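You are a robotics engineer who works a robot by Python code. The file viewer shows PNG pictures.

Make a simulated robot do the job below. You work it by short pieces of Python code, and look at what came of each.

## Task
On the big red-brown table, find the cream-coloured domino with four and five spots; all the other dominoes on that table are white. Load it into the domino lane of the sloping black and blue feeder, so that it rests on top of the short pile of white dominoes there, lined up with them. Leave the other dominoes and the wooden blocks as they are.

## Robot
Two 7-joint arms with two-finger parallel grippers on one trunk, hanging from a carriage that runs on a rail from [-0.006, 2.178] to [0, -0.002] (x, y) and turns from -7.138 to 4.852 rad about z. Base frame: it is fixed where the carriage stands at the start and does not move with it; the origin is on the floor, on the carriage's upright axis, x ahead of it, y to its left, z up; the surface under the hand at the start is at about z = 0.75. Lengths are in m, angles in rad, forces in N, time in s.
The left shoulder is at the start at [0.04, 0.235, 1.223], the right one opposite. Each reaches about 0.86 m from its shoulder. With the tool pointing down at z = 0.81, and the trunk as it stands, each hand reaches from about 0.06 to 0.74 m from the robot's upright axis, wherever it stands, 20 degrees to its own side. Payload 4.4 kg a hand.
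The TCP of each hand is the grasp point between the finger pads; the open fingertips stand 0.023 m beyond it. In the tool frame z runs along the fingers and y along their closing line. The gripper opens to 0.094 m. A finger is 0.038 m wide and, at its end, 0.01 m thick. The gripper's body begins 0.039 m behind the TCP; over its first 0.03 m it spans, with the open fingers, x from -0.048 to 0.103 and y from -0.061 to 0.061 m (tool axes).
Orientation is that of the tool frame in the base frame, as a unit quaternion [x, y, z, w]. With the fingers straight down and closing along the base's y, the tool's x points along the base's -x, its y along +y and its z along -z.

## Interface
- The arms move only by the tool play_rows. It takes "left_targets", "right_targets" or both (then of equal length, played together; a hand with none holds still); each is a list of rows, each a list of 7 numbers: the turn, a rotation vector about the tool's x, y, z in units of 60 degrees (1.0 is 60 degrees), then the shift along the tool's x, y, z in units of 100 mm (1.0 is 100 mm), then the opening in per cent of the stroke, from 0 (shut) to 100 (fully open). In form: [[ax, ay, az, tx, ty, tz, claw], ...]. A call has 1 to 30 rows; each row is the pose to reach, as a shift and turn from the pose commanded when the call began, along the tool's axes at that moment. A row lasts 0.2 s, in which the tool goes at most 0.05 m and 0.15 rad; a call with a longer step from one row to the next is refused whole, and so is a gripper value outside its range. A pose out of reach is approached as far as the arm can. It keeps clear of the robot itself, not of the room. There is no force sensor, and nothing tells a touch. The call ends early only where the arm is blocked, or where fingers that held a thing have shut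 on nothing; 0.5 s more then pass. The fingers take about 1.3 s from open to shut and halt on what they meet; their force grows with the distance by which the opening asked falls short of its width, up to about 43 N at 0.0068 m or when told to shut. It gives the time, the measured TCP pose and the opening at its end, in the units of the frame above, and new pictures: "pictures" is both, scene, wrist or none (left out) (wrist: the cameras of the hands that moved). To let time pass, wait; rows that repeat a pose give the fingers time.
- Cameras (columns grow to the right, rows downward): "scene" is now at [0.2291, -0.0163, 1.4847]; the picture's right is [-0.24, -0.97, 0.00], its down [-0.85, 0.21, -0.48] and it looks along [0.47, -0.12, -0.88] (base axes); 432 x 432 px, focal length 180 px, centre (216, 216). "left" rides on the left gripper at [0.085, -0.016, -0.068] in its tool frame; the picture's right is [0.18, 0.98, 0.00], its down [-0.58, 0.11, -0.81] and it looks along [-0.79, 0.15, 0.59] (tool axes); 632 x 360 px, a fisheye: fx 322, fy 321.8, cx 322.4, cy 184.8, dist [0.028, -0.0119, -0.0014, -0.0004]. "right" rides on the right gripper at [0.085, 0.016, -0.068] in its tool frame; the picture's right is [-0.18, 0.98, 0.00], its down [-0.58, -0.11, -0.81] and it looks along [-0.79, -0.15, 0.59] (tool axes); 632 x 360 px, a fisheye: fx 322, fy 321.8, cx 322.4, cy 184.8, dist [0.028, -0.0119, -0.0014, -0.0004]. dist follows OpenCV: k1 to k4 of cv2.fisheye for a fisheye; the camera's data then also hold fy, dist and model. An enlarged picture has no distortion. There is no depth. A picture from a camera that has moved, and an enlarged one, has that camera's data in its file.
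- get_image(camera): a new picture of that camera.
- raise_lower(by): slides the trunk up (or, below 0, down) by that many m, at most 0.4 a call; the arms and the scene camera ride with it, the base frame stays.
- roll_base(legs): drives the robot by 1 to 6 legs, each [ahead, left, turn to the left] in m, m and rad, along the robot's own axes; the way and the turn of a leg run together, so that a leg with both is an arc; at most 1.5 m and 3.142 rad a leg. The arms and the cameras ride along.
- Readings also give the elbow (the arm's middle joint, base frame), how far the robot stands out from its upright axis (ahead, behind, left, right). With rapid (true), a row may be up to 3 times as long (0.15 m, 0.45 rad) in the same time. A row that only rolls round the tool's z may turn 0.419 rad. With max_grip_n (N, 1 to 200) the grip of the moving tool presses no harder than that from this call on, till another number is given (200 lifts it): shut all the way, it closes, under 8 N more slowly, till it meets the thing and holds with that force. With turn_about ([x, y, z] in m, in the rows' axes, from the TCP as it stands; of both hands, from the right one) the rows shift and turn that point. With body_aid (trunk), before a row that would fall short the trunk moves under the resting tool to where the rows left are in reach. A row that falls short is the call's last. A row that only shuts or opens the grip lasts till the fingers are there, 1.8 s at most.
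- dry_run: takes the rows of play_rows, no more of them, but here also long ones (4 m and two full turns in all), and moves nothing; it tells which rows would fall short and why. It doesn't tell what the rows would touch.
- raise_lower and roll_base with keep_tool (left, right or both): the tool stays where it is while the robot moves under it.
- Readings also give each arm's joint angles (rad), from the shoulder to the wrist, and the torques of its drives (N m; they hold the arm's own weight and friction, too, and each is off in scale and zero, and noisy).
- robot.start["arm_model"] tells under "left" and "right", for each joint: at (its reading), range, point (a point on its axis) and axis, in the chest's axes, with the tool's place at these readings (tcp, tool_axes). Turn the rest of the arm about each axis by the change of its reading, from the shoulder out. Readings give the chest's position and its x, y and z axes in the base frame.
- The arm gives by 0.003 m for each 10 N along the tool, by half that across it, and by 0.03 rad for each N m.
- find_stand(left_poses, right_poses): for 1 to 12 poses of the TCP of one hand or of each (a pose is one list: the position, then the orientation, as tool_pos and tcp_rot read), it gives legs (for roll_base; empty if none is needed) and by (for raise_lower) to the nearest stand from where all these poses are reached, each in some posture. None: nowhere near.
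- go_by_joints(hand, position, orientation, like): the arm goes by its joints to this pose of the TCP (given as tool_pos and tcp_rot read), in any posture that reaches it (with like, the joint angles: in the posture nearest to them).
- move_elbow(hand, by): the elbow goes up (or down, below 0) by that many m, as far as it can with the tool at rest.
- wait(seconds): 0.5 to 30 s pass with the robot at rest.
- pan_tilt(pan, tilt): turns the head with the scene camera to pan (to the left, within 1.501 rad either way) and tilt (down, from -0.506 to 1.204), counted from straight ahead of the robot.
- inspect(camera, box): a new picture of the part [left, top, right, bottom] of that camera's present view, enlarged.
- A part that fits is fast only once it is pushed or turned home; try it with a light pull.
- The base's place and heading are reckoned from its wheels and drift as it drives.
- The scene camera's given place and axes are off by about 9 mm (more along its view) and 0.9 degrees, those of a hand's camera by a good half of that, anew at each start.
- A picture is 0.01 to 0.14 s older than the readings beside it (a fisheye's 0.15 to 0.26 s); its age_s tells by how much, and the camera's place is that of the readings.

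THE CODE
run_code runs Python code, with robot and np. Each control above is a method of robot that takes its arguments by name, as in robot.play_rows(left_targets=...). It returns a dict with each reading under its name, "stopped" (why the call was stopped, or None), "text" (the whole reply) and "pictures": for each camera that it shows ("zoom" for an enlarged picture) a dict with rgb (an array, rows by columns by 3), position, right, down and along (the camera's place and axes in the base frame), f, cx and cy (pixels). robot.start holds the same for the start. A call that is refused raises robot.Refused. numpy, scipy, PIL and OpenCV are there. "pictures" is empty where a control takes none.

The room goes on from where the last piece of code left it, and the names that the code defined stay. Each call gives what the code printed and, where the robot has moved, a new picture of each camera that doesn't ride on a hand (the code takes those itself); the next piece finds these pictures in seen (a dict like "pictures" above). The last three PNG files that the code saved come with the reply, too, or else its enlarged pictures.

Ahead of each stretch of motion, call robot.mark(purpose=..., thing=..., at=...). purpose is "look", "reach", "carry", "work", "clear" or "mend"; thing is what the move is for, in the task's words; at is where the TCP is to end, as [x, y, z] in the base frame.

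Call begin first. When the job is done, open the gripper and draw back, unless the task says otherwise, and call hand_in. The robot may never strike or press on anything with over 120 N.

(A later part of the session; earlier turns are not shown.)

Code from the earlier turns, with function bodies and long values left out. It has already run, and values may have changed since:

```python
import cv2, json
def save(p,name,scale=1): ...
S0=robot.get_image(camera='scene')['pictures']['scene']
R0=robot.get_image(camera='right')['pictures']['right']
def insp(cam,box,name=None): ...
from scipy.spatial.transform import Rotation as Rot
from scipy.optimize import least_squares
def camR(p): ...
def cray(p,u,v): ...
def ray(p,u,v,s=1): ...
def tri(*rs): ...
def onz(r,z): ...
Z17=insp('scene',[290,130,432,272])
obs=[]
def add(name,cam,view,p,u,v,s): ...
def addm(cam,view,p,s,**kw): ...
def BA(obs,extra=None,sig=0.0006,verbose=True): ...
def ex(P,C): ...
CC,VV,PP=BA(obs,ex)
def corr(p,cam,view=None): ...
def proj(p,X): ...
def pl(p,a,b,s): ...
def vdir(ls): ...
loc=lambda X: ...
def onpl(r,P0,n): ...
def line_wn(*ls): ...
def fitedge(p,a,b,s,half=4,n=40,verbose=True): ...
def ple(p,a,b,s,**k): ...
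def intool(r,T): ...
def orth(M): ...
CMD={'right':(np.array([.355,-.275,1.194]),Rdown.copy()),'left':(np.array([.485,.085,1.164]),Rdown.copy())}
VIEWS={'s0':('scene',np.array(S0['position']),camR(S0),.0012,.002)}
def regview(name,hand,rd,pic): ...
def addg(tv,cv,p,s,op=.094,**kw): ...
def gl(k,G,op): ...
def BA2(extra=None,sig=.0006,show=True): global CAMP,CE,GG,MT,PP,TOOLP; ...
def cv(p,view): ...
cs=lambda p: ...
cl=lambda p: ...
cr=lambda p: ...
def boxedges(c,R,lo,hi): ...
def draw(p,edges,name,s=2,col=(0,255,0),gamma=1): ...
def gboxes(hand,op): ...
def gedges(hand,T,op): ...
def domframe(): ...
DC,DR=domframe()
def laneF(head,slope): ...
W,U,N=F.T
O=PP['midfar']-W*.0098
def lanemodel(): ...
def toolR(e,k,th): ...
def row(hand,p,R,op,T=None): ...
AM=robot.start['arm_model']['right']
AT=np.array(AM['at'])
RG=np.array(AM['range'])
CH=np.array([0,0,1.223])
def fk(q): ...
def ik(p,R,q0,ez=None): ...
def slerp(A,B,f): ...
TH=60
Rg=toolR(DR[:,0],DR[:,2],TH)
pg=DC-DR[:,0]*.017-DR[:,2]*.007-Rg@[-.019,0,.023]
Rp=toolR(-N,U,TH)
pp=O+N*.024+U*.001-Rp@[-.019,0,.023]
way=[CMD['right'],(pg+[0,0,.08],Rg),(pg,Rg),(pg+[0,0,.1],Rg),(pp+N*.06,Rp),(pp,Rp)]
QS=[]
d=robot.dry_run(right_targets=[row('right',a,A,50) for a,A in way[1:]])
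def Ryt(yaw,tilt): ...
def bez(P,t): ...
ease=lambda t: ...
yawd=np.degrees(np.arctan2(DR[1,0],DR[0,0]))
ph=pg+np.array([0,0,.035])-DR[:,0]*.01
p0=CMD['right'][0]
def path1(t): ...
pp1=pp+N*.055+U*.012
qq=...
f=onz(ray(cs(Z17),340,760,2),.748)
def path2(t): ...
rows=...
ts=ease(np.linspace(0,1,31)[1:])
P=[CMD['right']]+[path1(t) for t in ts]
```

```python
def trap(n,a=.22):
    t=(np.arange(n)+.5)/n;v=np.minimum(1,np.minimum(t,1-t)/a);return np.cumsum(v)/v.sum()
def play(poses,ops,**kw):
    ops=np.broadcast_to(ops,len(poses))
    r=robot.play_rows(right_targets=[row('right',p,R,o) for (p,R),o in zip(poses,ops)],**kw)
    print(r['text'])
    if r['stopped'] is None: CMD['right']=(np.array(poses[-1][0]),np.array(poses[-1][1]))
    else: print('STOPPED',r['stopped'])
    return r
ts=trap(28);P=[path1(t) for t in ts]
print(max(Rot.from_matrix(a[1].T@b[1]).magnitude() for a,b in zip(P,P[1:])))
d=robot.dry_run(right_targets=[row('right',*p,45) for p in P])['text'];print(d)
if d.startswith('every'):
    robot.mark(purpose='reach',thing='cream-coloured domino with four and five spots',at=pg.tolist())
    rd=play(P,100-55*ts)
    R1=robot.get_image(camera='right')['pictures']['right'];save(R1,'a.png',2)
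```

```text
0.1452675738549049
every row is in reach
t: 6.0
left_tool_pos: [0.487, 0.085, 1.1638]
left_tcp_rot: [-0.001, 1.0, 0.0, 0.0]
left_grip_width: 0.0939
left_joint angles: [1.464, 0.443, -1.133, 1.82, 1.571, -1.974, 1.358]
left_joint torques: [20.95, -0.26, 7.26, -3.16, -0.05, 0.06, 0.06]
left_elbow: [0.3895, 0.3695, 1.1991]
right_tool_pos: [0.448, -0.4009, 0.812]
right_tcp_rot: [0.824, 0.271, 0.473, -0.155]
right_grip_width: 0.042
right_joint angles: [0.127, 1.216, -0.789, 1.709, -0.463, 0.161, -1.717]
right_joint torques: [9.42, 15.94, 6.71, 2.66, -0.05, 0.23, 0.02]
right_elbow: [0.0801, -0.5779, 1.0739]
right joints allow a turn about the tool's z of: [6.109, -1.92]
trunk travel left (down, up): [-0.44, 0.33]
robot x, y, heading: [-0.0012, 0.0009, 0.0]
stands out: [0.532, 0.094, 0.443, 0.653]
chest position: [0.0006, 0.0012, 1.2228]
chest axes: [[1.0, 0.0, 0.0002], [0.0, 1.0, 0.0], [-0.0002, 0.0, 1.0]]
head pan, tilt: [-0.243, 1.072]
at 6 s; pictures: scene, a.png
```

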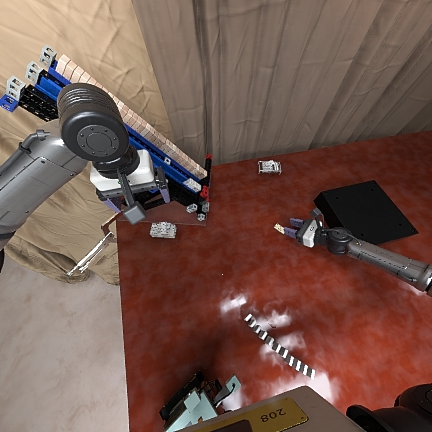

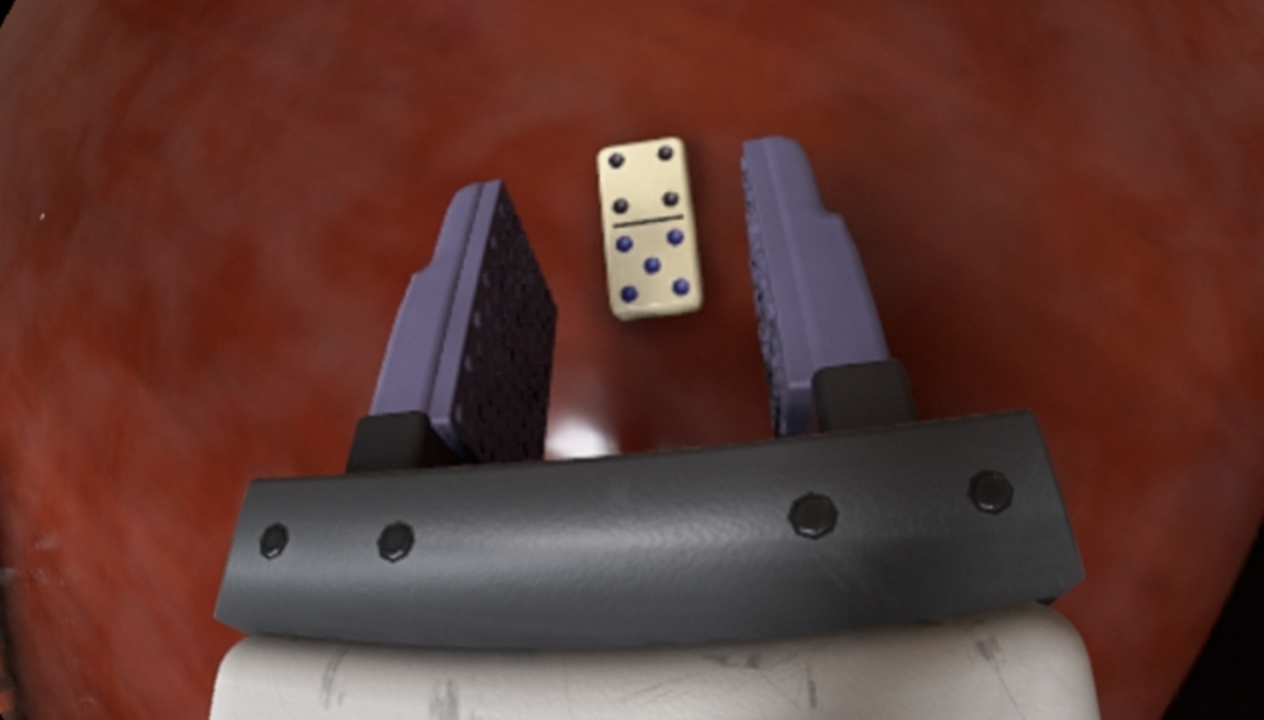

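```python
A1=insp('right',[270,60,380,170]);save(A1,'a.png',1.5)
A2=insp('right',[205,50,425,230]);save(A2,'b.png',1.5)
A3=insp('scene',[268,195,338,265]);save(A3,'c.png',2)
regview('r1','right',rd,R1)
```

```text
{'position': array([ 0.4455, -0.4226,  0.921 ]), 'right': array([ 0.5118, -0.8445, -0.1576]), 'down': array([-0.8591, -0.5028, -0.0956]), 'along': array([ 0.0016,  0.1843, -0.9828]), 'f': 1731.4, 'cx': 300.8, 'cy': 711.5, 'age_s': 0.175} (632, 632, 3)
{'position': array([ 0.4455, -0.4226,  0.921 ]), 'right': array([ 0.5118, -0.8445, -0.1576]), 'down': array([-0.8591, -0.5028, -0.0956]), 'along': array([ 0.0016,  0.1843, -0.9828]), 'f': 840.0, 'cx': 338.7, 'cy': 448.7, 'age_s': 0.175} (632, 632, 3)
{'position': array([ 0.2292, -0.0163,  1.4843]), 'right': array([-0.241 , -0.9705,  0.    ]), 'down': array([-0.8517,  0.2115, -0.4794]), 'along': array([ 0.4652, -0.1155, -0.8776]), 'f': 1113.0, 'cx': -320.9, 'cy': 129.6, 'age_s': 0.026} (432, 432, 3)
r1 read-cmd [-0.9165 -2.3272 -0.1753] cam-cmd [-0.1641 -1.9481  1.0892] [-0.0013 -0.0053 -0.0003] [ 0.0021 -0.0056 -0.0036]
at 6 s; pictures: a.png, b.png, c.png
```

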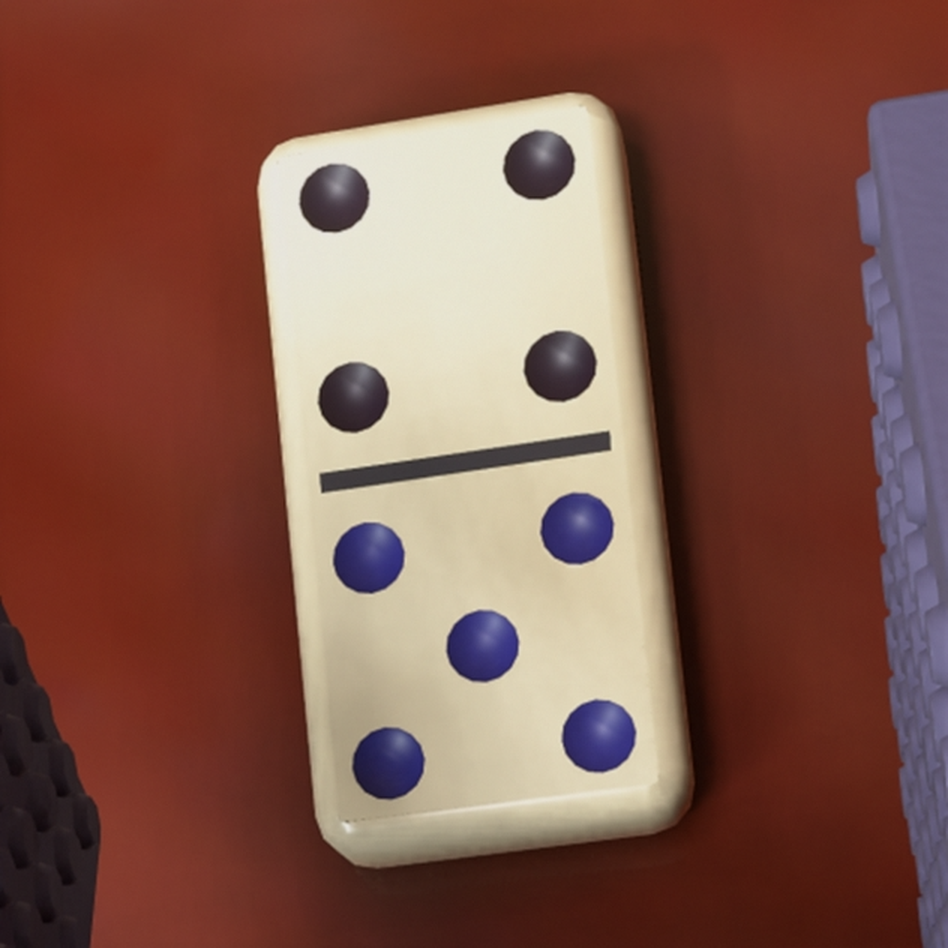

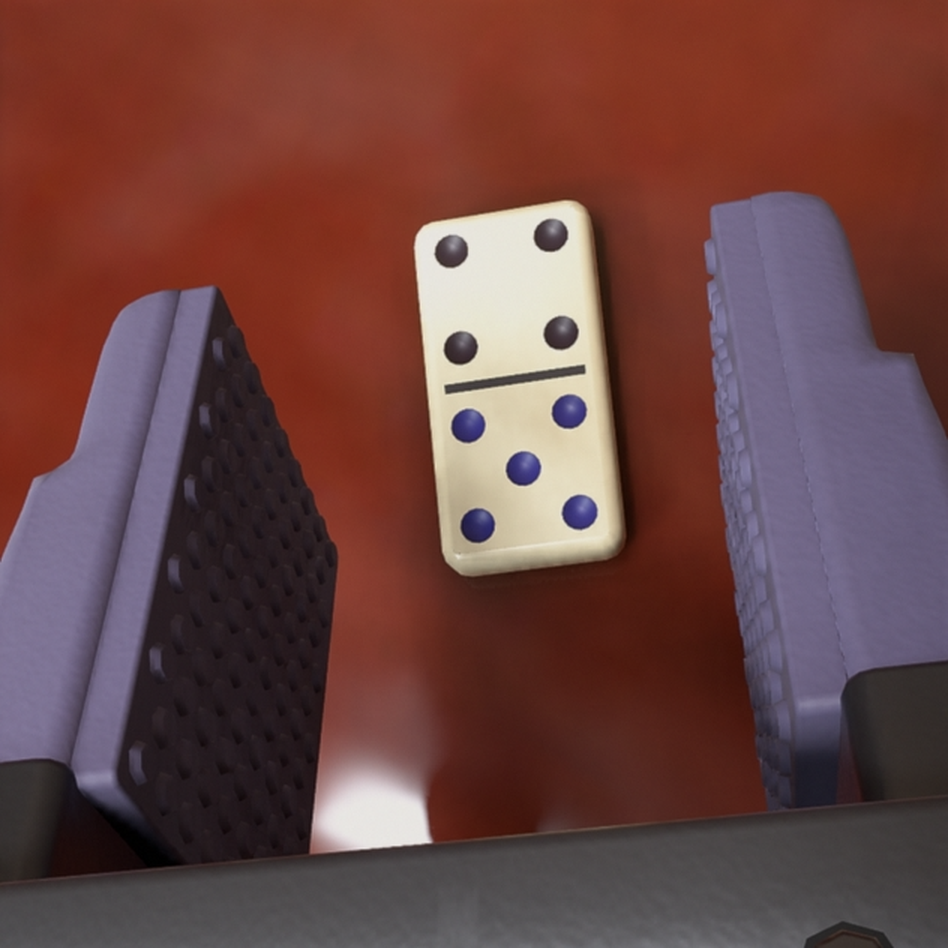

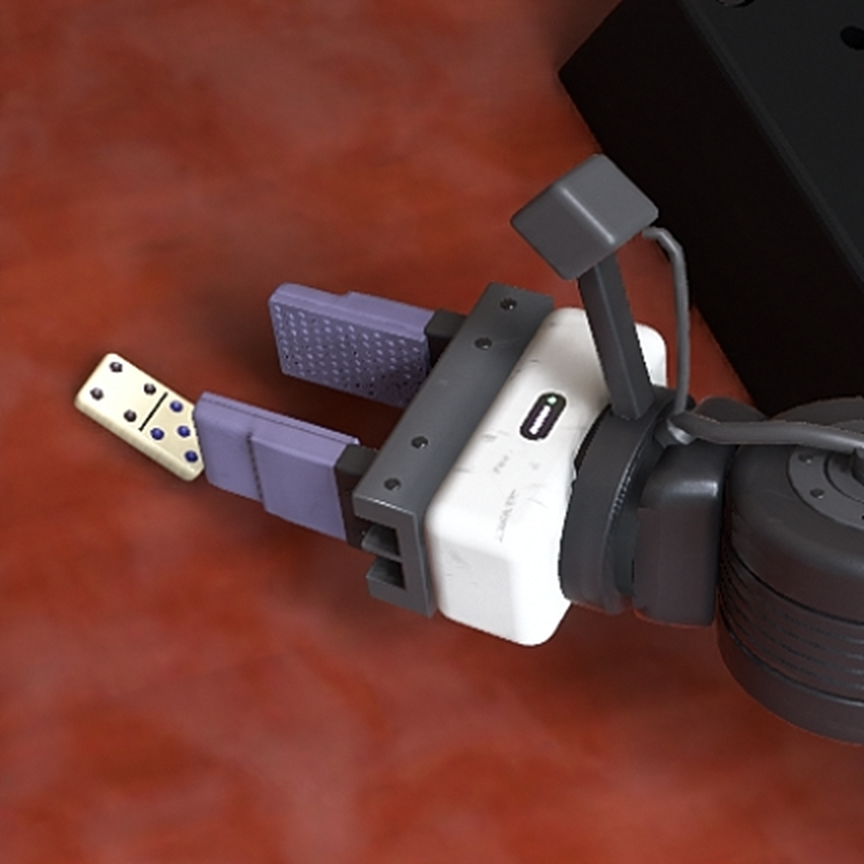

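```python
VIEWS['s0']=('scene',np.array(S0['position']),camR(S0),.0002,.0002)
VIEWS['s1']=('scene',np.array(A3['position']),camR(A3),.0002,.0002)
v=VIEWS['r1'];VIEWS['r1']=(v[0],v[1],v[2],.001,.002)
addm('right','r1',A1,1.5,d4b=(334.5,198),d4a=(539,164.5),d4d=(353.5,397),d4c=(560.5,366),d5e=(369,557.5),d5d=(577.5,528),d5c=(483,646),d5b=(388.5,763),d5a=(599,735.5))
addm('scene','s1',A3,2,d4a=(116,367),d4b=(96.5,393.5),d4c=(149.5,388.5),d4d=(130,415.5),d5d=(176.5,406.5),d5e=(157.5,433.5),d5b=(191.5,456.5))
addg('r1','r1',A2,1.5,op=.0422,tfm=(217,286),trm=(337,551),bfm=(115,780),tfp=(711,205),bfp=(795,707))
addg('r1','s1',A3,2,op=.0422,ap=(508,304),bp=(484,343.5),bm=(419.5,442.5),am=(392.5,484.5),tfp=(268,302),trp=(281,373))
obs[:]=[o for o in obs if o[0]!='boxhole']
BA2(ex)
DC,DR=domframe();print(DC,np.degrees(np.arctan2(DR[1,0],DR[0,0])))
T=TOOLP['r1'];print('tool-cmd',(T[0]-CMD['right'][0])*1000,Rot.from_matrix(CMD['right'][1].T@T[1]).as_rotvec())
for s in (-1,1):print('corner in domino frame',(T[0]+T[1]@[-.019,s*.021,.023]-DC)@DR*1000)
PIPS={k:(PP[k]-DC)@DR for k in PP if k[0]=='d'};print({k:v*1000 for k,v in PIPS.items()})
draw(cv(A1,'r1'),boxedges(DC,DR,(-.024,-.012,-.0084),(.024,.012,0)),'a.png',1.5)
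```

```text
[[-0.0001 -0.0009  0.0049 -0.0093  0.0073  0.0013]
 [ 0.004   0.0045 -0.0074  0.0066  0.0009 -0.006 ]
 [ 0.0003  0.003  -0.0001 -0.0065  0.0058  0.0019]]
G [ 0.0262  0.0394  0.0216 -0.0475  0.0186  0.0007  0.0233 -0.0278]
{'s0': array([-0., -0.,  0.,  0., -0., -0.]), 'l0': array([ 0.    , -0.    , -0.0004,  0.0002,  0.0009,  0.    ]), 'r0': array([ 0.0001,  0.0003,  0.0005,  0.0001, -0.0005, -0.0002]), 'r1': array([ 0.0002,  0.0005, -0.0002, -0.    ,  0.0004, -0.    ]), 's1': array([ 0.,  0.,  0., -0.,  0.,  0.])}
d4a [ 0.4968 -0.3694  0.7578] [0.8 0.7 1.2] [0.1, 0.3, 0.1, 0.2]
d4b [ 0.4886 -0.3584  0.7577] [0.8 0.7 1.2] [0.1, 0.1, 0.1, 0.2]
d4c [ 0.4858 -0.3775  0.7577] [0.8 0.7 1.2] [0.3, 0.0, 0.1, 0.3]
d4d [ 0.4777 -0.3665  0.7577] [0.8 0.7 1.2] [0.2, 0.1, 0.1, 0.3]
d5a [ 0.4661 -0.3921  0.7577] [0.8 0.8 1.2] [0.2, 0.1, 0.0]
d5b [ 0.458  -0.3811  0.7577] [0.8 0.7 1.2] [0.1, 0.1, 0.1, 0.2]
d5c [ 0.4675 -0.3826  0.7577] [0.8 0.7 1.2] [0.2, 0.1, 0.0]
d5d [ 0.4771 -0.384   0.7577] [0.8 0.7 1.2] [0.1, 0.1, 0.0, 0.1]
d5e [ 0.4689 -0.373   0.7578] [0.8 0.7 1.2] [0.1, 0.2, 0.0, 0.2]
midfar [ 0.7074 -0.0195  0.914 ] [2.1 0.8 2.3] [0.3, 0.2]
p4 [0.5915 0.0735 0.7827] [1.  0.8 1.5] [0.5, 0.2, 0.2]
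p5f [0.5986 0.1117 0.7994] [1.1 0.9 1.5] [0.4, 0.2, 0.3]
p5n [0.5741 0.1149 0.7996] [1.  0.9 1.5] [0.1, 0.3, 0.3]
p6a [0.5809 0.1702 0.7818] [1.1 1.  1.6] [0.2, 0.1, 0.3]
p6b [0.6186 0.1579 0.7822] [1.2 1.  1.7] [0.2, 0.2, 0.1]
plate [ 0.5741 -0.0616  0.7554] [1.2 0.8 1.8] [0.5, 0.3]
post [0.6481 0.0508 1.0046] [1.  0.7 1. ] [0.5, 0.9]
r3a [ 0.8362 -0.4753  0.7874] [1.9 1.4 1.9] [0.2, 0.1, 0.2]
r3b [ 0.8303 -0.4372  0.7878] [1.8 1.3 1.8] [0.1, 0.1, 0.1]
r4 [ 0.793  -0.4592  0.7787] [1.7 1.3 1.8] [0.1, 0.1, 0.0]
r6 [ 0.8028 -0.4222  0.779 ] [1.7 1.2 1.8] [0.1, 0.2, 0.1]
railbot [ 0.6717 -0.0445  0.866 ] [1.9 0.9 2.5] [0.8, 0.5]
railin [ 0.6731 -0.0507  0.8707] [1.8 0.9 2.4] [0.2, 0.1]
railout [ 0.671  -0.05    0.8698] [1.8 0.9 2.4] [0.2, 0.1]
sq [0.741  0.0313 1.0005] [2.2 0.8 1.8] [0.1, 0.1]
[('am', 'l0', 0.0), ('bm', 'l0', 0.1), ('tfm', 'l0', 0.7), ('bfm', 'l0', 0.2), ('bp', 'l0', 0.2), ('ap', 'l0', 0.2), ('tfp', 'l0', 0.4), ('trp', 'l0', 0.5), ('bfp', 'l0', 0.1), ('tfm', 'r0', 0.5), ('trm', 'r0', 1.0), ('bfm', 'r0', 0.9), ('tfp', 'r0', 0.5), ('bfp', 'r0', 0.3), ('am', 'r0', 0.5), ('bm', 'r0', 0.3), ('bp', 'r0', 0.1), ('ap', 'r0', 0.2), ('ap', 's0', 0.3), ('bp', 's0', 0.6), ('bm', 's0', 0.2), ('am', 's0', 0.4), ('tfp', 's0', 1.1), ('ap', 's0', 0.2), ('bp', 's0', 0.4), ('bm', 's0', 0.3), ('am', 's0', 0.3), ('tfm', 's0', 0.8), ('tfm', 'r1', 0.2), ('trm', 'r1', 2.6), ('bfm', 'r1', 0.6), ('tfp', 'r1', 0.3), ('bfp', 'r1', 0.3), ('ap', 's1', 0.1), ('bp', 's1', 0.5), ('bm', 's1', 0.3), ('am', 's1', 0.3), ('tfp', 's1', 0.7), ('trp', 's1', 0.8)]
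half spacing 0.024519653817518694
[ 0.4774 -0.3753  0.7577] 36.54368739849471
tool-cmd [-0.0226 -1.5234  0.4616] [ 0.0003 -0.0043 -0.0017]
corner in domino frame [-27.3462  17.9719  26.8781]
corner in domino frame [-27.3771 -24.028   26.9343]
{'d4a': array([19.0859, -6.8327,  0.0203]), 'd4b': array([19.0871,  6.8342, -0.0116]), 'd4c': array([ 5.4289, -6.8442, -0.0278]), 'd4d': array([ 5.4373,  6.8428, -0.0117]), 'd5a': array([-19.0821,  -6.8316,   0.0071]), 'd5b': array([-19.0913,   6.8492,   0.0124]), 'd5c': array([-12.2724,  -0.0022,  -0.0114]), 'd5d': array([-5.4268, -6.8467,  0.0055]), 'd5e': array([-5.4265,  6.8312,  0.0249])}
at 6 s; pictures: a.png
```

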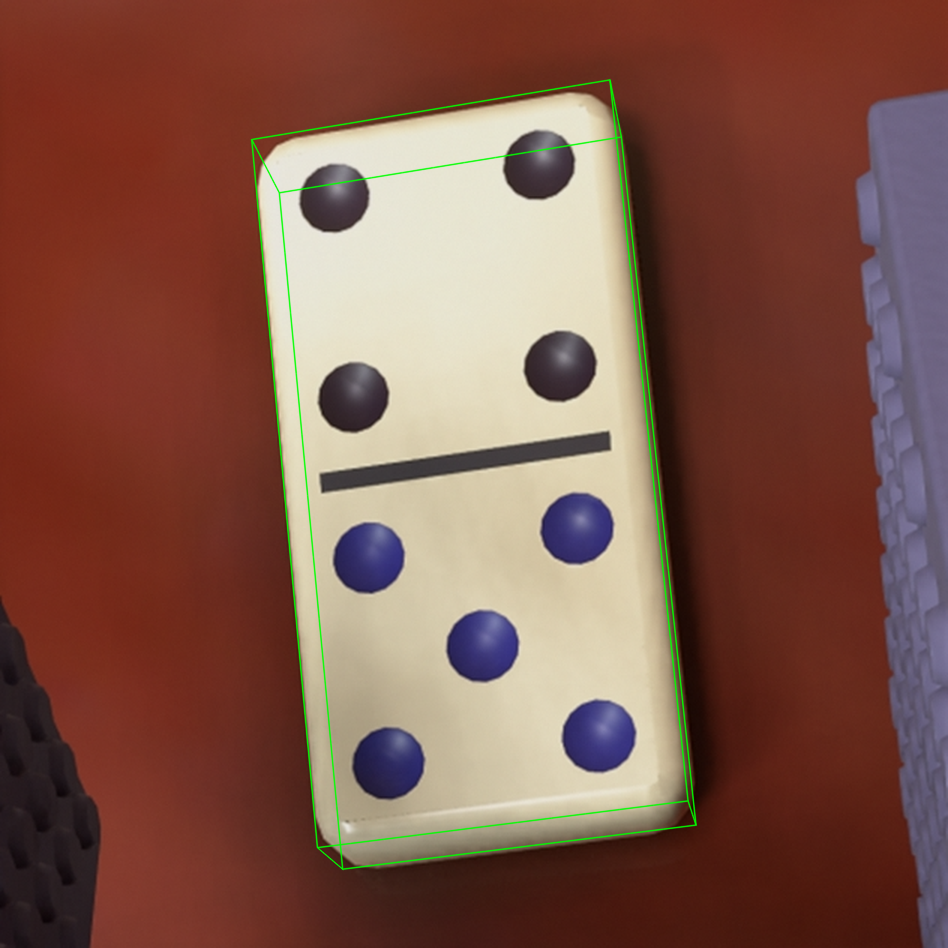

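```python
PM={'d4a':(19.085,-6.838),'d4b':(19.085,6.838),'d4c':(5.43,-6.838),'d4d':(5.43,6.838),'d5a':(-19.085,-6.838),'d5b':(-19.085,6.838),'d5c':(-12.26,0),'d5d':(-5.43,-6.838),'d5e':(-5.43,6.838)}
PM={k:np.array([*v,0])/1000 for k,v in PM.items()}
def tcam(p):
    q=dict(p);q['position']=MT['right'][0];q['right'],q['down'],q['along']=MT['right'][1].T;return q
def dom_in_tool(p,c0,R0_,thr=None):
    g=np.array(p['rgb'])[...,1].astype(float);q=tcam(p);found={}
    for k,m in PM.items():
        X=c0+R0_@m;uv=proj(q,X)[0];rad=p['f']*.0023/np.linalg.norm(X-q['position'])
        x0,y0=np.maximum(uv-2.6*rad,0).astype(int);x1,y1=(uv+2.6*rad).astype(int);sub=g[y0:y1,x0:x1]
        if sub.size==0: continue
        t=thr or .62*np.percentile(sub,80)
        n,lab,stt,cen=cv2.connectedComponentsWithStats((sub<t).astype(np.uint8));best=None
        for i in range(1,n):
            cn=max(cv2.findContours((lab==i).astype(np.uint8),cv2.RETR_EXTERNAL,cv2.CHAIN_APPROX_NONE)[0],key=len)
            if len(cn)<20: continue
            (ex_,ey),(a,b),_=cv2.fitEllipse(cn);ar=cv2.contourArea(cn)
            if .75<a/2/rad<1.35 and .75<b/2/rad<1.35 and abs(ar/(np.pi*a*b/4)-1)<.02:
                c=np.array([ex_+x0+.5,ey+y0+.5])
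                if best is None or np.linalg.norm(c-uv)<np.linalg.norm(best-uv):best=c
        if best is not None:found[k]=best
    f=lambda x:np.concatenate([proj(q,c0+x[:3]+R0_@Rot.from_rotvec(x[3:]).as_matrix()@PM[k])[0]-v for k,v in found.items()])
    s=least_squares(f,np.zeros(6),x_scale=.001);print(len(found),'pips rms',np.sqrt(np.mean(s.fun**2)).round(2))
    return c0+s.x[:3],R0_@Rot.from_rotvec(s.x[3:]).as_matrix(),found
def report(c,R):
    print('dom centre in tool',c*1000,'rot vs nominal deg',np.degrees(Rot.from_matrix((Ryt(0,TH).T).T@R).as_rotvec()))
    print('pad corner in domino frame',(np.array([-.019,0,.023])-c)@R*1000)
T=TOOLP['r1'];c,R,_=dom_in_tool(A1,T[1].T@(DC-T[0]),T[1].T@DR);report(c,R)
pa,Ra=CMD['right'];pg2=pa+DR@np.array([.0108,.0026,-.0338])
robot.mark(purpose='reach',thing='cream-coloured domino with four and five spots',at=pg2.tolist())
rd=play([(bez([pa,pg2+[0,0,.012],pg2],t),Ra) for t in trap(7,.4)],45)
A4=insp('right',[260,50,410,200]);save(A4,'a.png',1.5)
T=CMD['right'];c,R,fd=dom_in_tool(A4,T[1].T@(DC-T[0]),T[1].T@DR);report(c,R)
regview('r2','right',rd,A4)
A5=insp('scene',[266,200,326,260]);save(A5,'b.png',2)
```

```text
9 pips rms 0.07
dom centre in tool [-28.4421  -3.0918  60.1111] rot vs nominal deg [ 0.0902 -0.1168  0.0287]
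pad corner in domino frame [-27.3651  -3.0359  26.7933]
t: 7.5
left_tool_pos: [0.4868, 0.0849, 1.1637]
left_tcp_rot: [-0.001, 1.0, 0.0, 0.0]
left_grip_width: 0.0939
left_joint angles: [1.464, 0.443, -1.133, 1.82, 1.571, -1.974, 1.358]
left_joint torques: [20.68, -0.06, 7.52, -2.92, -0.06, 0.07, 0.05]
left_elbow: [0.3895, 0.3695, 1.1991]
right_tool_pos: [0.4557, -0.3912, 0.7779]
right_tcp_rot: [0.824, 0.271, 0.473, -0.155]
right_grip_width: 0.042
right_joint angles: [0.138, 1.121, -0.799, 1.614, -0.499, 0.185, -1.745]
right_joint torques: [8.97, 15.16, 6.55, 2.48, 0.02, 0.19, -0.05]
right_elbow: [0.0872, -0.5604, 1.0425]
right joints allow a turn about the tool's z of: [6.283, -1.745]
trunk travel left (down, up): [-0.44, 0.33]
robot x, y, heading: [-0.0012, 0.0009, 0.0]
stands out: [0.532, 0.094, 0.443, 0.638]
chest position: [0.0005, 0.0012, 1.2228]
chest axes: [[1.0, 0.0, 0.0], [0.0, 1.0, -0.0001], [0.0, 0.0001, 1.0]]
head pan, tilt: [-0.243, 1.072]
{'position': array([ 0.4517, -0.4139,  0.8871]), 'right': array([ 0.512 , -0.8442, -0.1585]), 'down': array([-0.859 , -0.503 , -0.0954]), 'along': array([ 0.0009,  0.185 , -0.9827]), 'f': 1257.4, 'cx': 260.8, 'cy': 571.1, 'age_s': 0.198} (632, 632, 3)
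9 pips rms 0.07
dom centre in tool [-4.7876 -0.7157 34.3771] rot vs nominal deg [ 0.1035 -0.1083 -0.013 ]
pad corner in domino frame [-16.9713  -0.7315  -6.5864]
r2 read-cmd [-0.3451 -1.1468 -0.4753] cam-cmd [-1.1691 -1.6915  1.0025] [-0.0013 -0.0053 -0.0003] [ 0.0028 -0.0057 -0.003 ]
{'position': array([ 0.2291, -0.0163,  1.4842]), 'right': array([-0.241 , -0.9705,  0.0001]), 'down': array([-0.8518,  0.2115, -0.4792]), 'along': array([ 0.4651, -0.1156, -0.8777]), 'f': 1298.4, 'cx': -360.0, 'cy': 115.2, 'age_s': 0.05} (432, 432, 3)
at 8 s; pictures: scene, a.png, b.png
```

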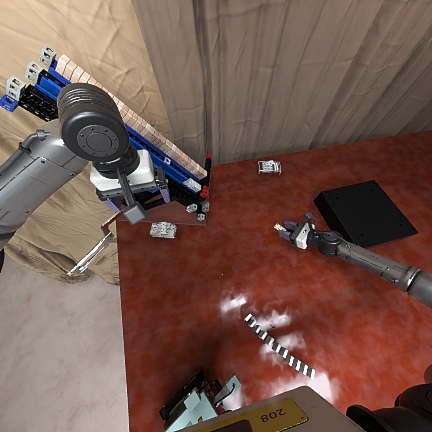

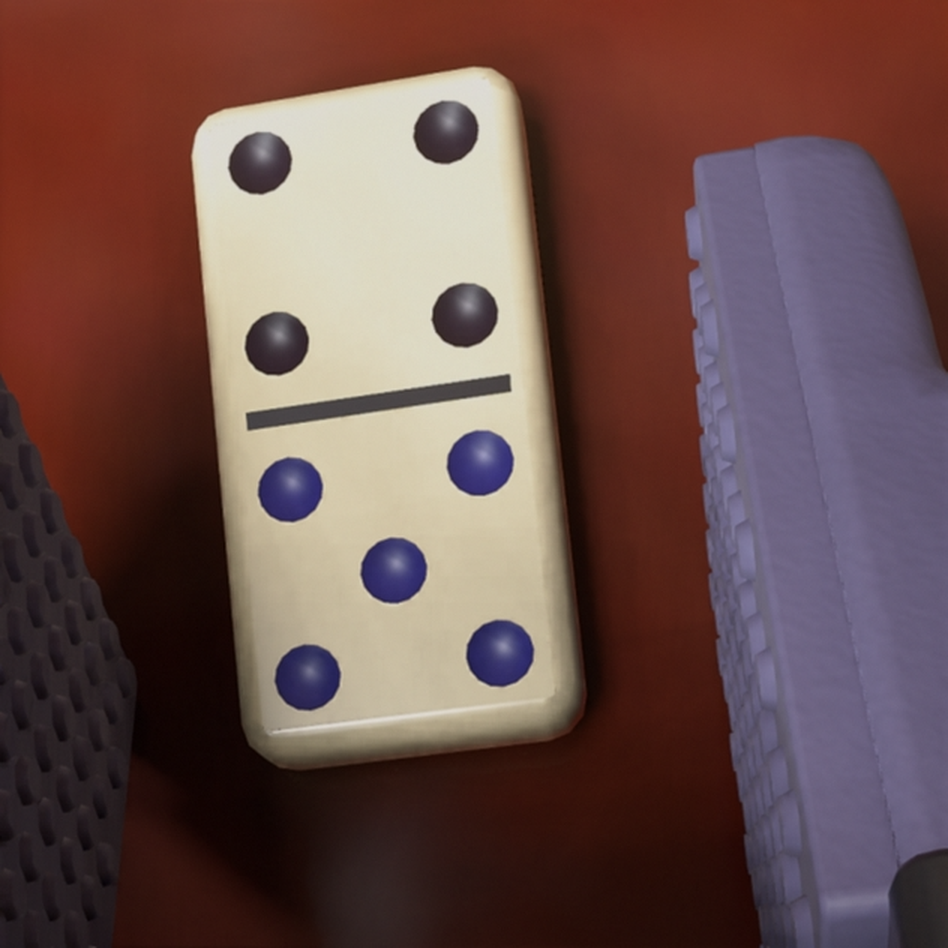

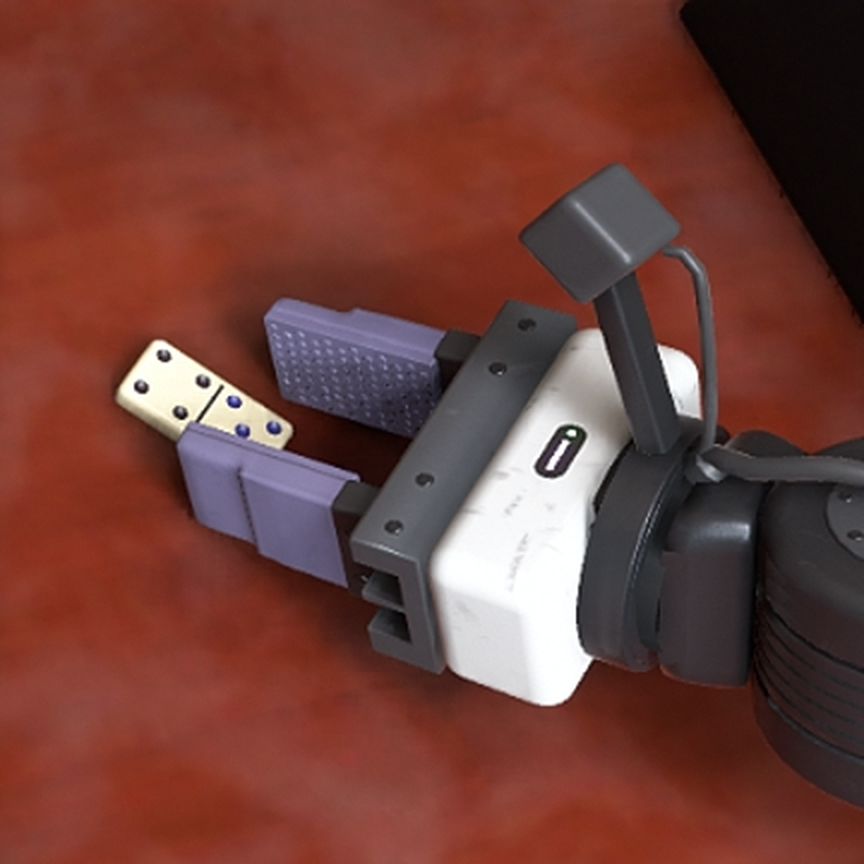

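```python
pa,Ra=CMD['right'];pg3=pa+DR@np.array([.0003,.0006,-.0009])
robot.mark(purpose='reach',thing='cream-coloured domino with four and five spots',at=pg3.tolist())
rd=play([(pg3,Ra),(pg3,Ra)],[36,0],max_grip_n=16)
A6=insp('right',[260,50,410,200]);save(A6,'a.png',1.5)
c,R,fd=dom_in_tool(A6,c,R);report(c,R)
```

```text
t: 9.6
left_tool_pos: [0.487, 0.0849, 1.1637]
left_tcp_rot: [-0.001, 1.0, 0.0, 0.0]
left_grip_width: 0.0939
left_joint angles: [1.464, 0.443, -1.133, 1.82, 1.571, -1.974, 1.358]
left_joint torques: [21.03, 0.19, 7.25, -2.79, -0.05, 0.06, 0.03]
left_elbow: [0.3895, 0.3695, 1.1991]
right_tool_pos: [0.4538, -0.3905, 0.7778]
right_tcp_rot: [0.821, 0.27, 0.477, -0.157]
right_grip_width: 0.0238
right_joint angles: [0.119, 1.112, -0.773, 1.614, -0.494, 0.19, -1.759]
right_joint torques: [7.58, 13.84, 5.72, 1.04, -0.05, 0.28, -0.05]
right_elbow: [0.0842, -0.5583, 1.0405]
right joints allow a turn about the tool's z of: [6.283, -1.745]
trunk travel left (down, up): [-0.44, 0.33]
robot x, y, heading: [-0.0012, 0.001, 0.0]
stands out: [0.532, 0.094, 0.443, 0.637]
chest position: [0.0006, 0.0011, 1.2228]
chest axes: [[1.0, 0.0001, 0.0001], [-0.0001, 1.0, -0.0001], [-0.0001, 0.0001, 1.0]]
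head pan, tilt: [-0.243, 1.072]
{'position': array([ 0.4506, -0.4146,  0.8855]), 'right': array([ 0.5111, -0.8443, -0.1611]), 'down': array([-0.8595, -0.5001, -0.1058]), 'along': array([ 0.0088,  0.1926, -0.9813]), 'f': 1257.4, 'cx': 260.8, 'cy': 571.1, 'age_s': 0.177} (632, 632, 3)
7 pips rms 0.08
dom centre in tool [-3.7203  0.112  33.5451] rot vs nominal deg [-0.3364  0.6251 -0.3425]
pad corner in domino frame [-16.6849   0.0593  -8.1421]
at 10 s; pictures: scene, a.png
```

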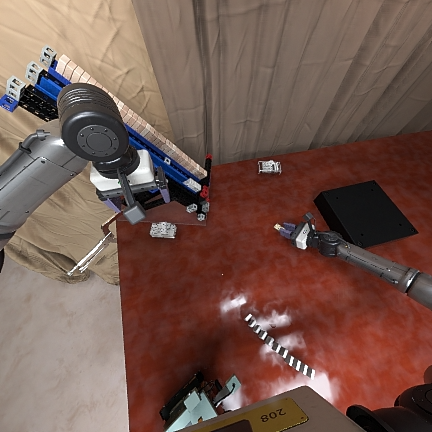

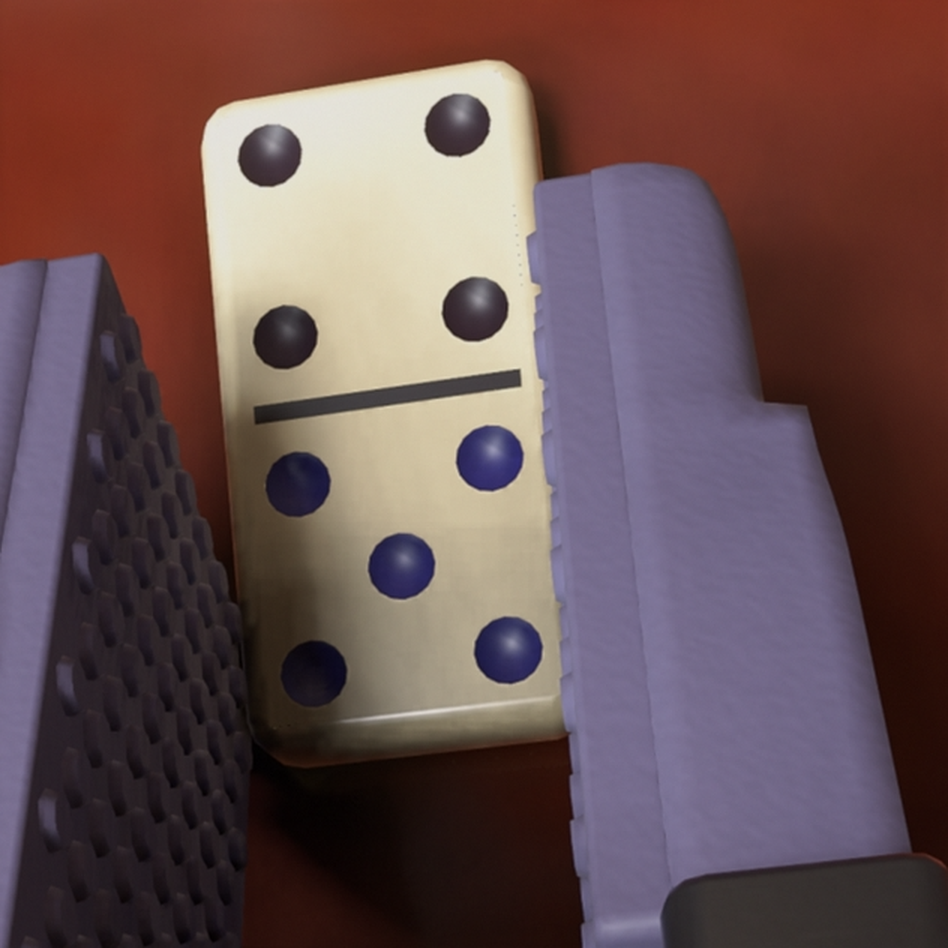

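```python
O=PP['midfar']-W*.0095
Rp=toolR(-N,U,TH);pp=O+N*.024+U*.001-Rp@[-.019,0,.023]
pp1=pp+N*.052+U*.012
pa,Ra=CMD['right']
def path2(t): return bez([pa,pa+[0,0,.17],pp1+N*.08+[-.02,-.02,-.02],pp1],t),Ryt(bez([yawd,yawd+10,85,75,72,72,72],t),bez([TH,TH-1,30,TH-40.5,TH-40.5,TH-40.5],t))
P=[path2(t) for t in trap(24,.25)]
for p,Rr in P[:4]+P[12::2]:
    tip=p+Rr@(c+R@[.024,0,-.0085]);print(tip.round(3),loc(tip).round(),loc(p+Rr@[0,0,-.162]).round())
d=robot.dry_run(right_targets=[row('right',*p,0) for p in P]+[row('right',pp,Rp,0)])['text'];print(d)
if d.startswith('every'):
    robot.mark(purpose='carry',thing='cream-coloured domino, to the domino lane of the feeder',at=pp.tolist())
    rd=play(P,0)
    R3=robot.get_image(camera='right')['pictures']['right'];save(R3,'a.png',2)
    A7=insp('right',[260,50,410,200]);c,R,fd=dom_in_tool(A7,c,R);report(c,R)
    A8=insp('scene',[150,135,230,215]);save(A8,'b.png',2)
```

```text
[ 0.497 -0.359  0.751] [ -86. -376.  189.] [-196. -394.  379.]
[ 0.497 -0.358  0.758] [ -86. -370.  193.] [-194. -389.  385.]
[ 0.496 -0.356  0.769] [ -87. -361.  199.] [-190. -380.  393.]
[ 0.496 -0.352  0.784] [ -89. -347.  205.] [-181. -365.  405.]
[ 0.582 -0.199  0.925] [ -54. -128.  167.] [-51. -45. 371.]
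[ 0.616 -0.153  0.942] [-36. -80. 136.] [-34.  18. 334.]
[ 0.648 -0.107  0.951] [-20. -38. 101.] [-19.  68. 295.]
[ 0.674 -0.068  0.953] [-7. -7. 68.] [ -8. 102. 260.]
[ 0.687 -0.045  0.95 ] [-2.  7. 47.] [ -2. 117. 238.]
[ 0.692 -0.036  0.947] [ 0. 12. 37.] [ -0. 122. 228.]
every row is in reach
t: 14.9
left_tool_pos: [0.4867, 0.085, 1.1637]
left_tcp_rot: [-0.001, 1.0, 0.0, 0.0]
left_grip_width: 0.0939
left_joint angles: [1.463, 0.443, -1.134, 1.822, 1.571, -1.972, 1.358]
left_joint torques: [20.58, -0.54, 7.01, -2.94, -0.1, 0.06, -0.01]
left_elbow: [0.3926, 0.3715, 1.2031]
right_tool_pos: [0.6867, -0.0529, 1.001]
right_tcp_rot: [0.797, 0.579, 0.138, -0.099]
right_grip_width: 0.0237
right_joint angles: [1.449, 0.26, -1.545, 0.995, -1.492, 1.206, -0.559]
right_joint torques: [27.4, -0.16, 7.3, -1.11, 0.05, -0.16, -0.09]
right_elbow: [0.4037, -0.2978, 1.1793]
right joints allow a turn about the tool's z of: [3.491, -2.443]
trunk travel left (down, up): [-0.44, 0.33]
robot x, y, heading: [-0.0012, 0.0009, 0.0]
stands out: [0.742, 0.094, 0.443, 0.372]
chest position: [0.0004, 0.0012, 1.2235]
chest axes: [[1.0, 0.0, -0.0001], [0.0, 1.0, 0.0], [0.0001, 0.0, 1.0]]
head pan, tilt: [-0.243, 1.072]
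{'position': array([ 0.7201, -0.0042,  1.0947]), 'right': array([ 0.8809, -0.4695, -0.0585]), 'down': array([-0.3587, -0.7432,  0.5648]), 'along': array([-0.3087, -0.4765, -0.8232]), 'f': 1257.4, 'cx': 260.8, 'cy': 571.1, 'age_s': 0.199} (632, 632, 3)
7 pips rms 0.18
dom centre in tool [-3.6927  0.0823 33.7698] rot vs nominal deg [ 0.1453  0.3253 -0.266 ]
pad corner in domino frame [-16.9358  -0.0165  -7.968 ]
{'position': array([ 0.2291, -0.0163,  1.4849]), 'right': array([-0.241 , -0.9705,  0.    ]), 'down': array([-0.8519,  0.2115, -0.4792]), 'along': array([ 0.465 , -0.1155, -0.8777]), 'f': 973.8, 'cx': 356.4, 'cy': 437.4, 'age_s': 0.017} (432, 432, 3)
at 15 s; pictures: scene, a.png, b.png
```

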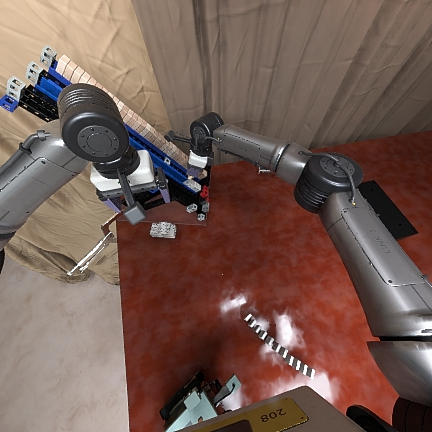

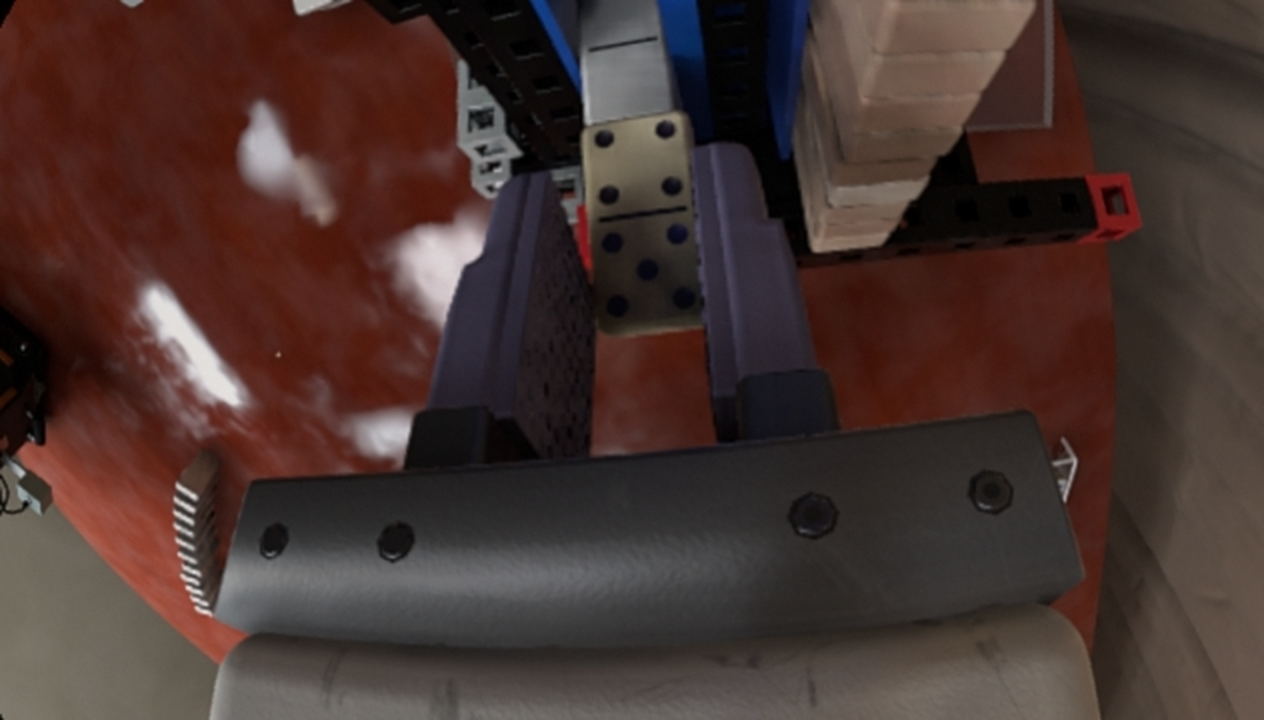

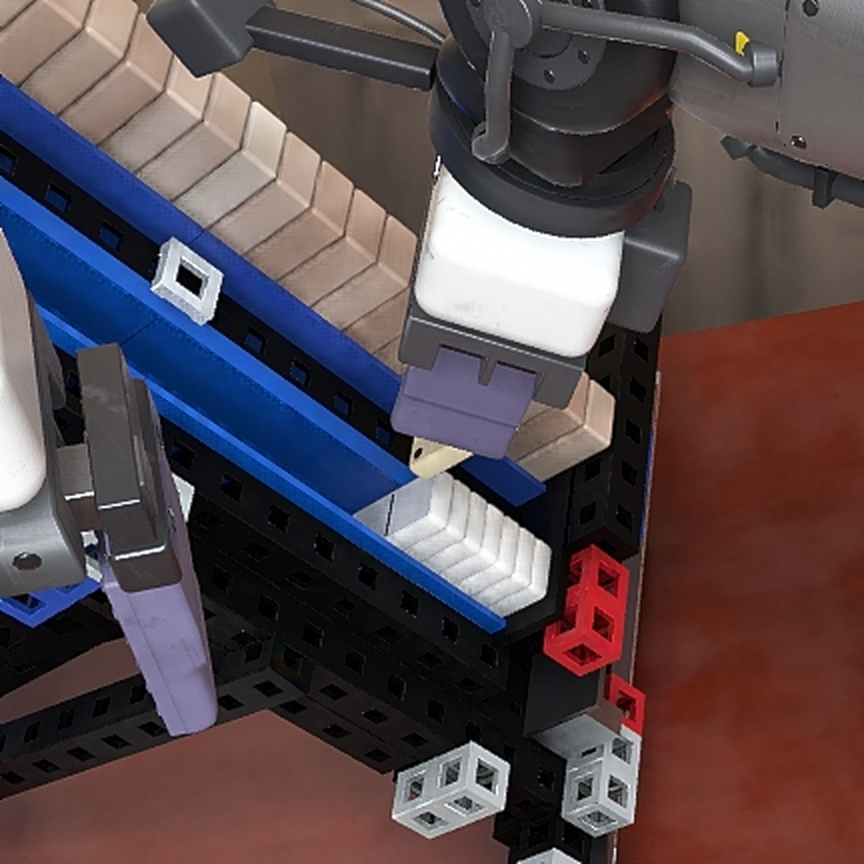

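```python
B1=insp('right',[258,0,368,110]);draw(B1,[],'a.png',2,gamma=.7)
B2=insp('right',[340,0,520,140]);draw(B2,[],'b.png',2,gamma=.7)
B3=insp('scene',[174,166,212,204]);draw(B3,[],'c.png',3)
regview('r3','right',rd,R3);v=VIEWS['r3'];VIEWS['r3']=(v[0],v[1],v[2],.001,.002)
VIEWS['s3']=('scene',np.array(B3['position']),camR(B3),.0002,.0002)
```

```text
{'position': array([ 0.7201, -0.0042,  1.0947]), 'right': array([ 0.8809, -0.4695, -0.0585]), 'down': array([-0.3587, -0.7432,  0.5648]), 'along': array([-0.3087, -0.4765, -0.8232]), 'f': 1527.7, 'cx': 367.4, 'cy': 992.9, 'age_s': 0.199} (632, 632, 3)
{'position': array([ 0.7201, -0.0042,  1.0947]), 'right': array([ 0.8809, -0.4695, -0.0585]), 'down': array([-0.3587, -0.7432,  0.5648]), 'along': array([-0.3087, -0.4765, -0.8232]), 'f': 851.2, 'cx': -46.9, 'cy': 693.3, 'age_s': 0.199} (632, 632, 3)
{'position': array([ 0.2291, -0.0163,  1.4849]), 'right': array([-0.241 , -0.9705,  0.    ]), 'down': array([-0.8519,  0.2115, -0.4792]), 'along': array([ 0.465 , -0.1155, -0.8777]), 'f': 2050.2, 'cx': 477.5, 'cy': 568.4, 'age_s': 0.017} (432, 432, 3)
r3 read-cmd [ 0.3855  0.8172 -0.2964] cam-cmd [ 1.124  -0.2134  0.8558] [-0.002   0.0011 -0.0003] [-0.0032  0.0004 -0.001 ]
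at 15 s; pictures: a.png, b.png, c.png
```

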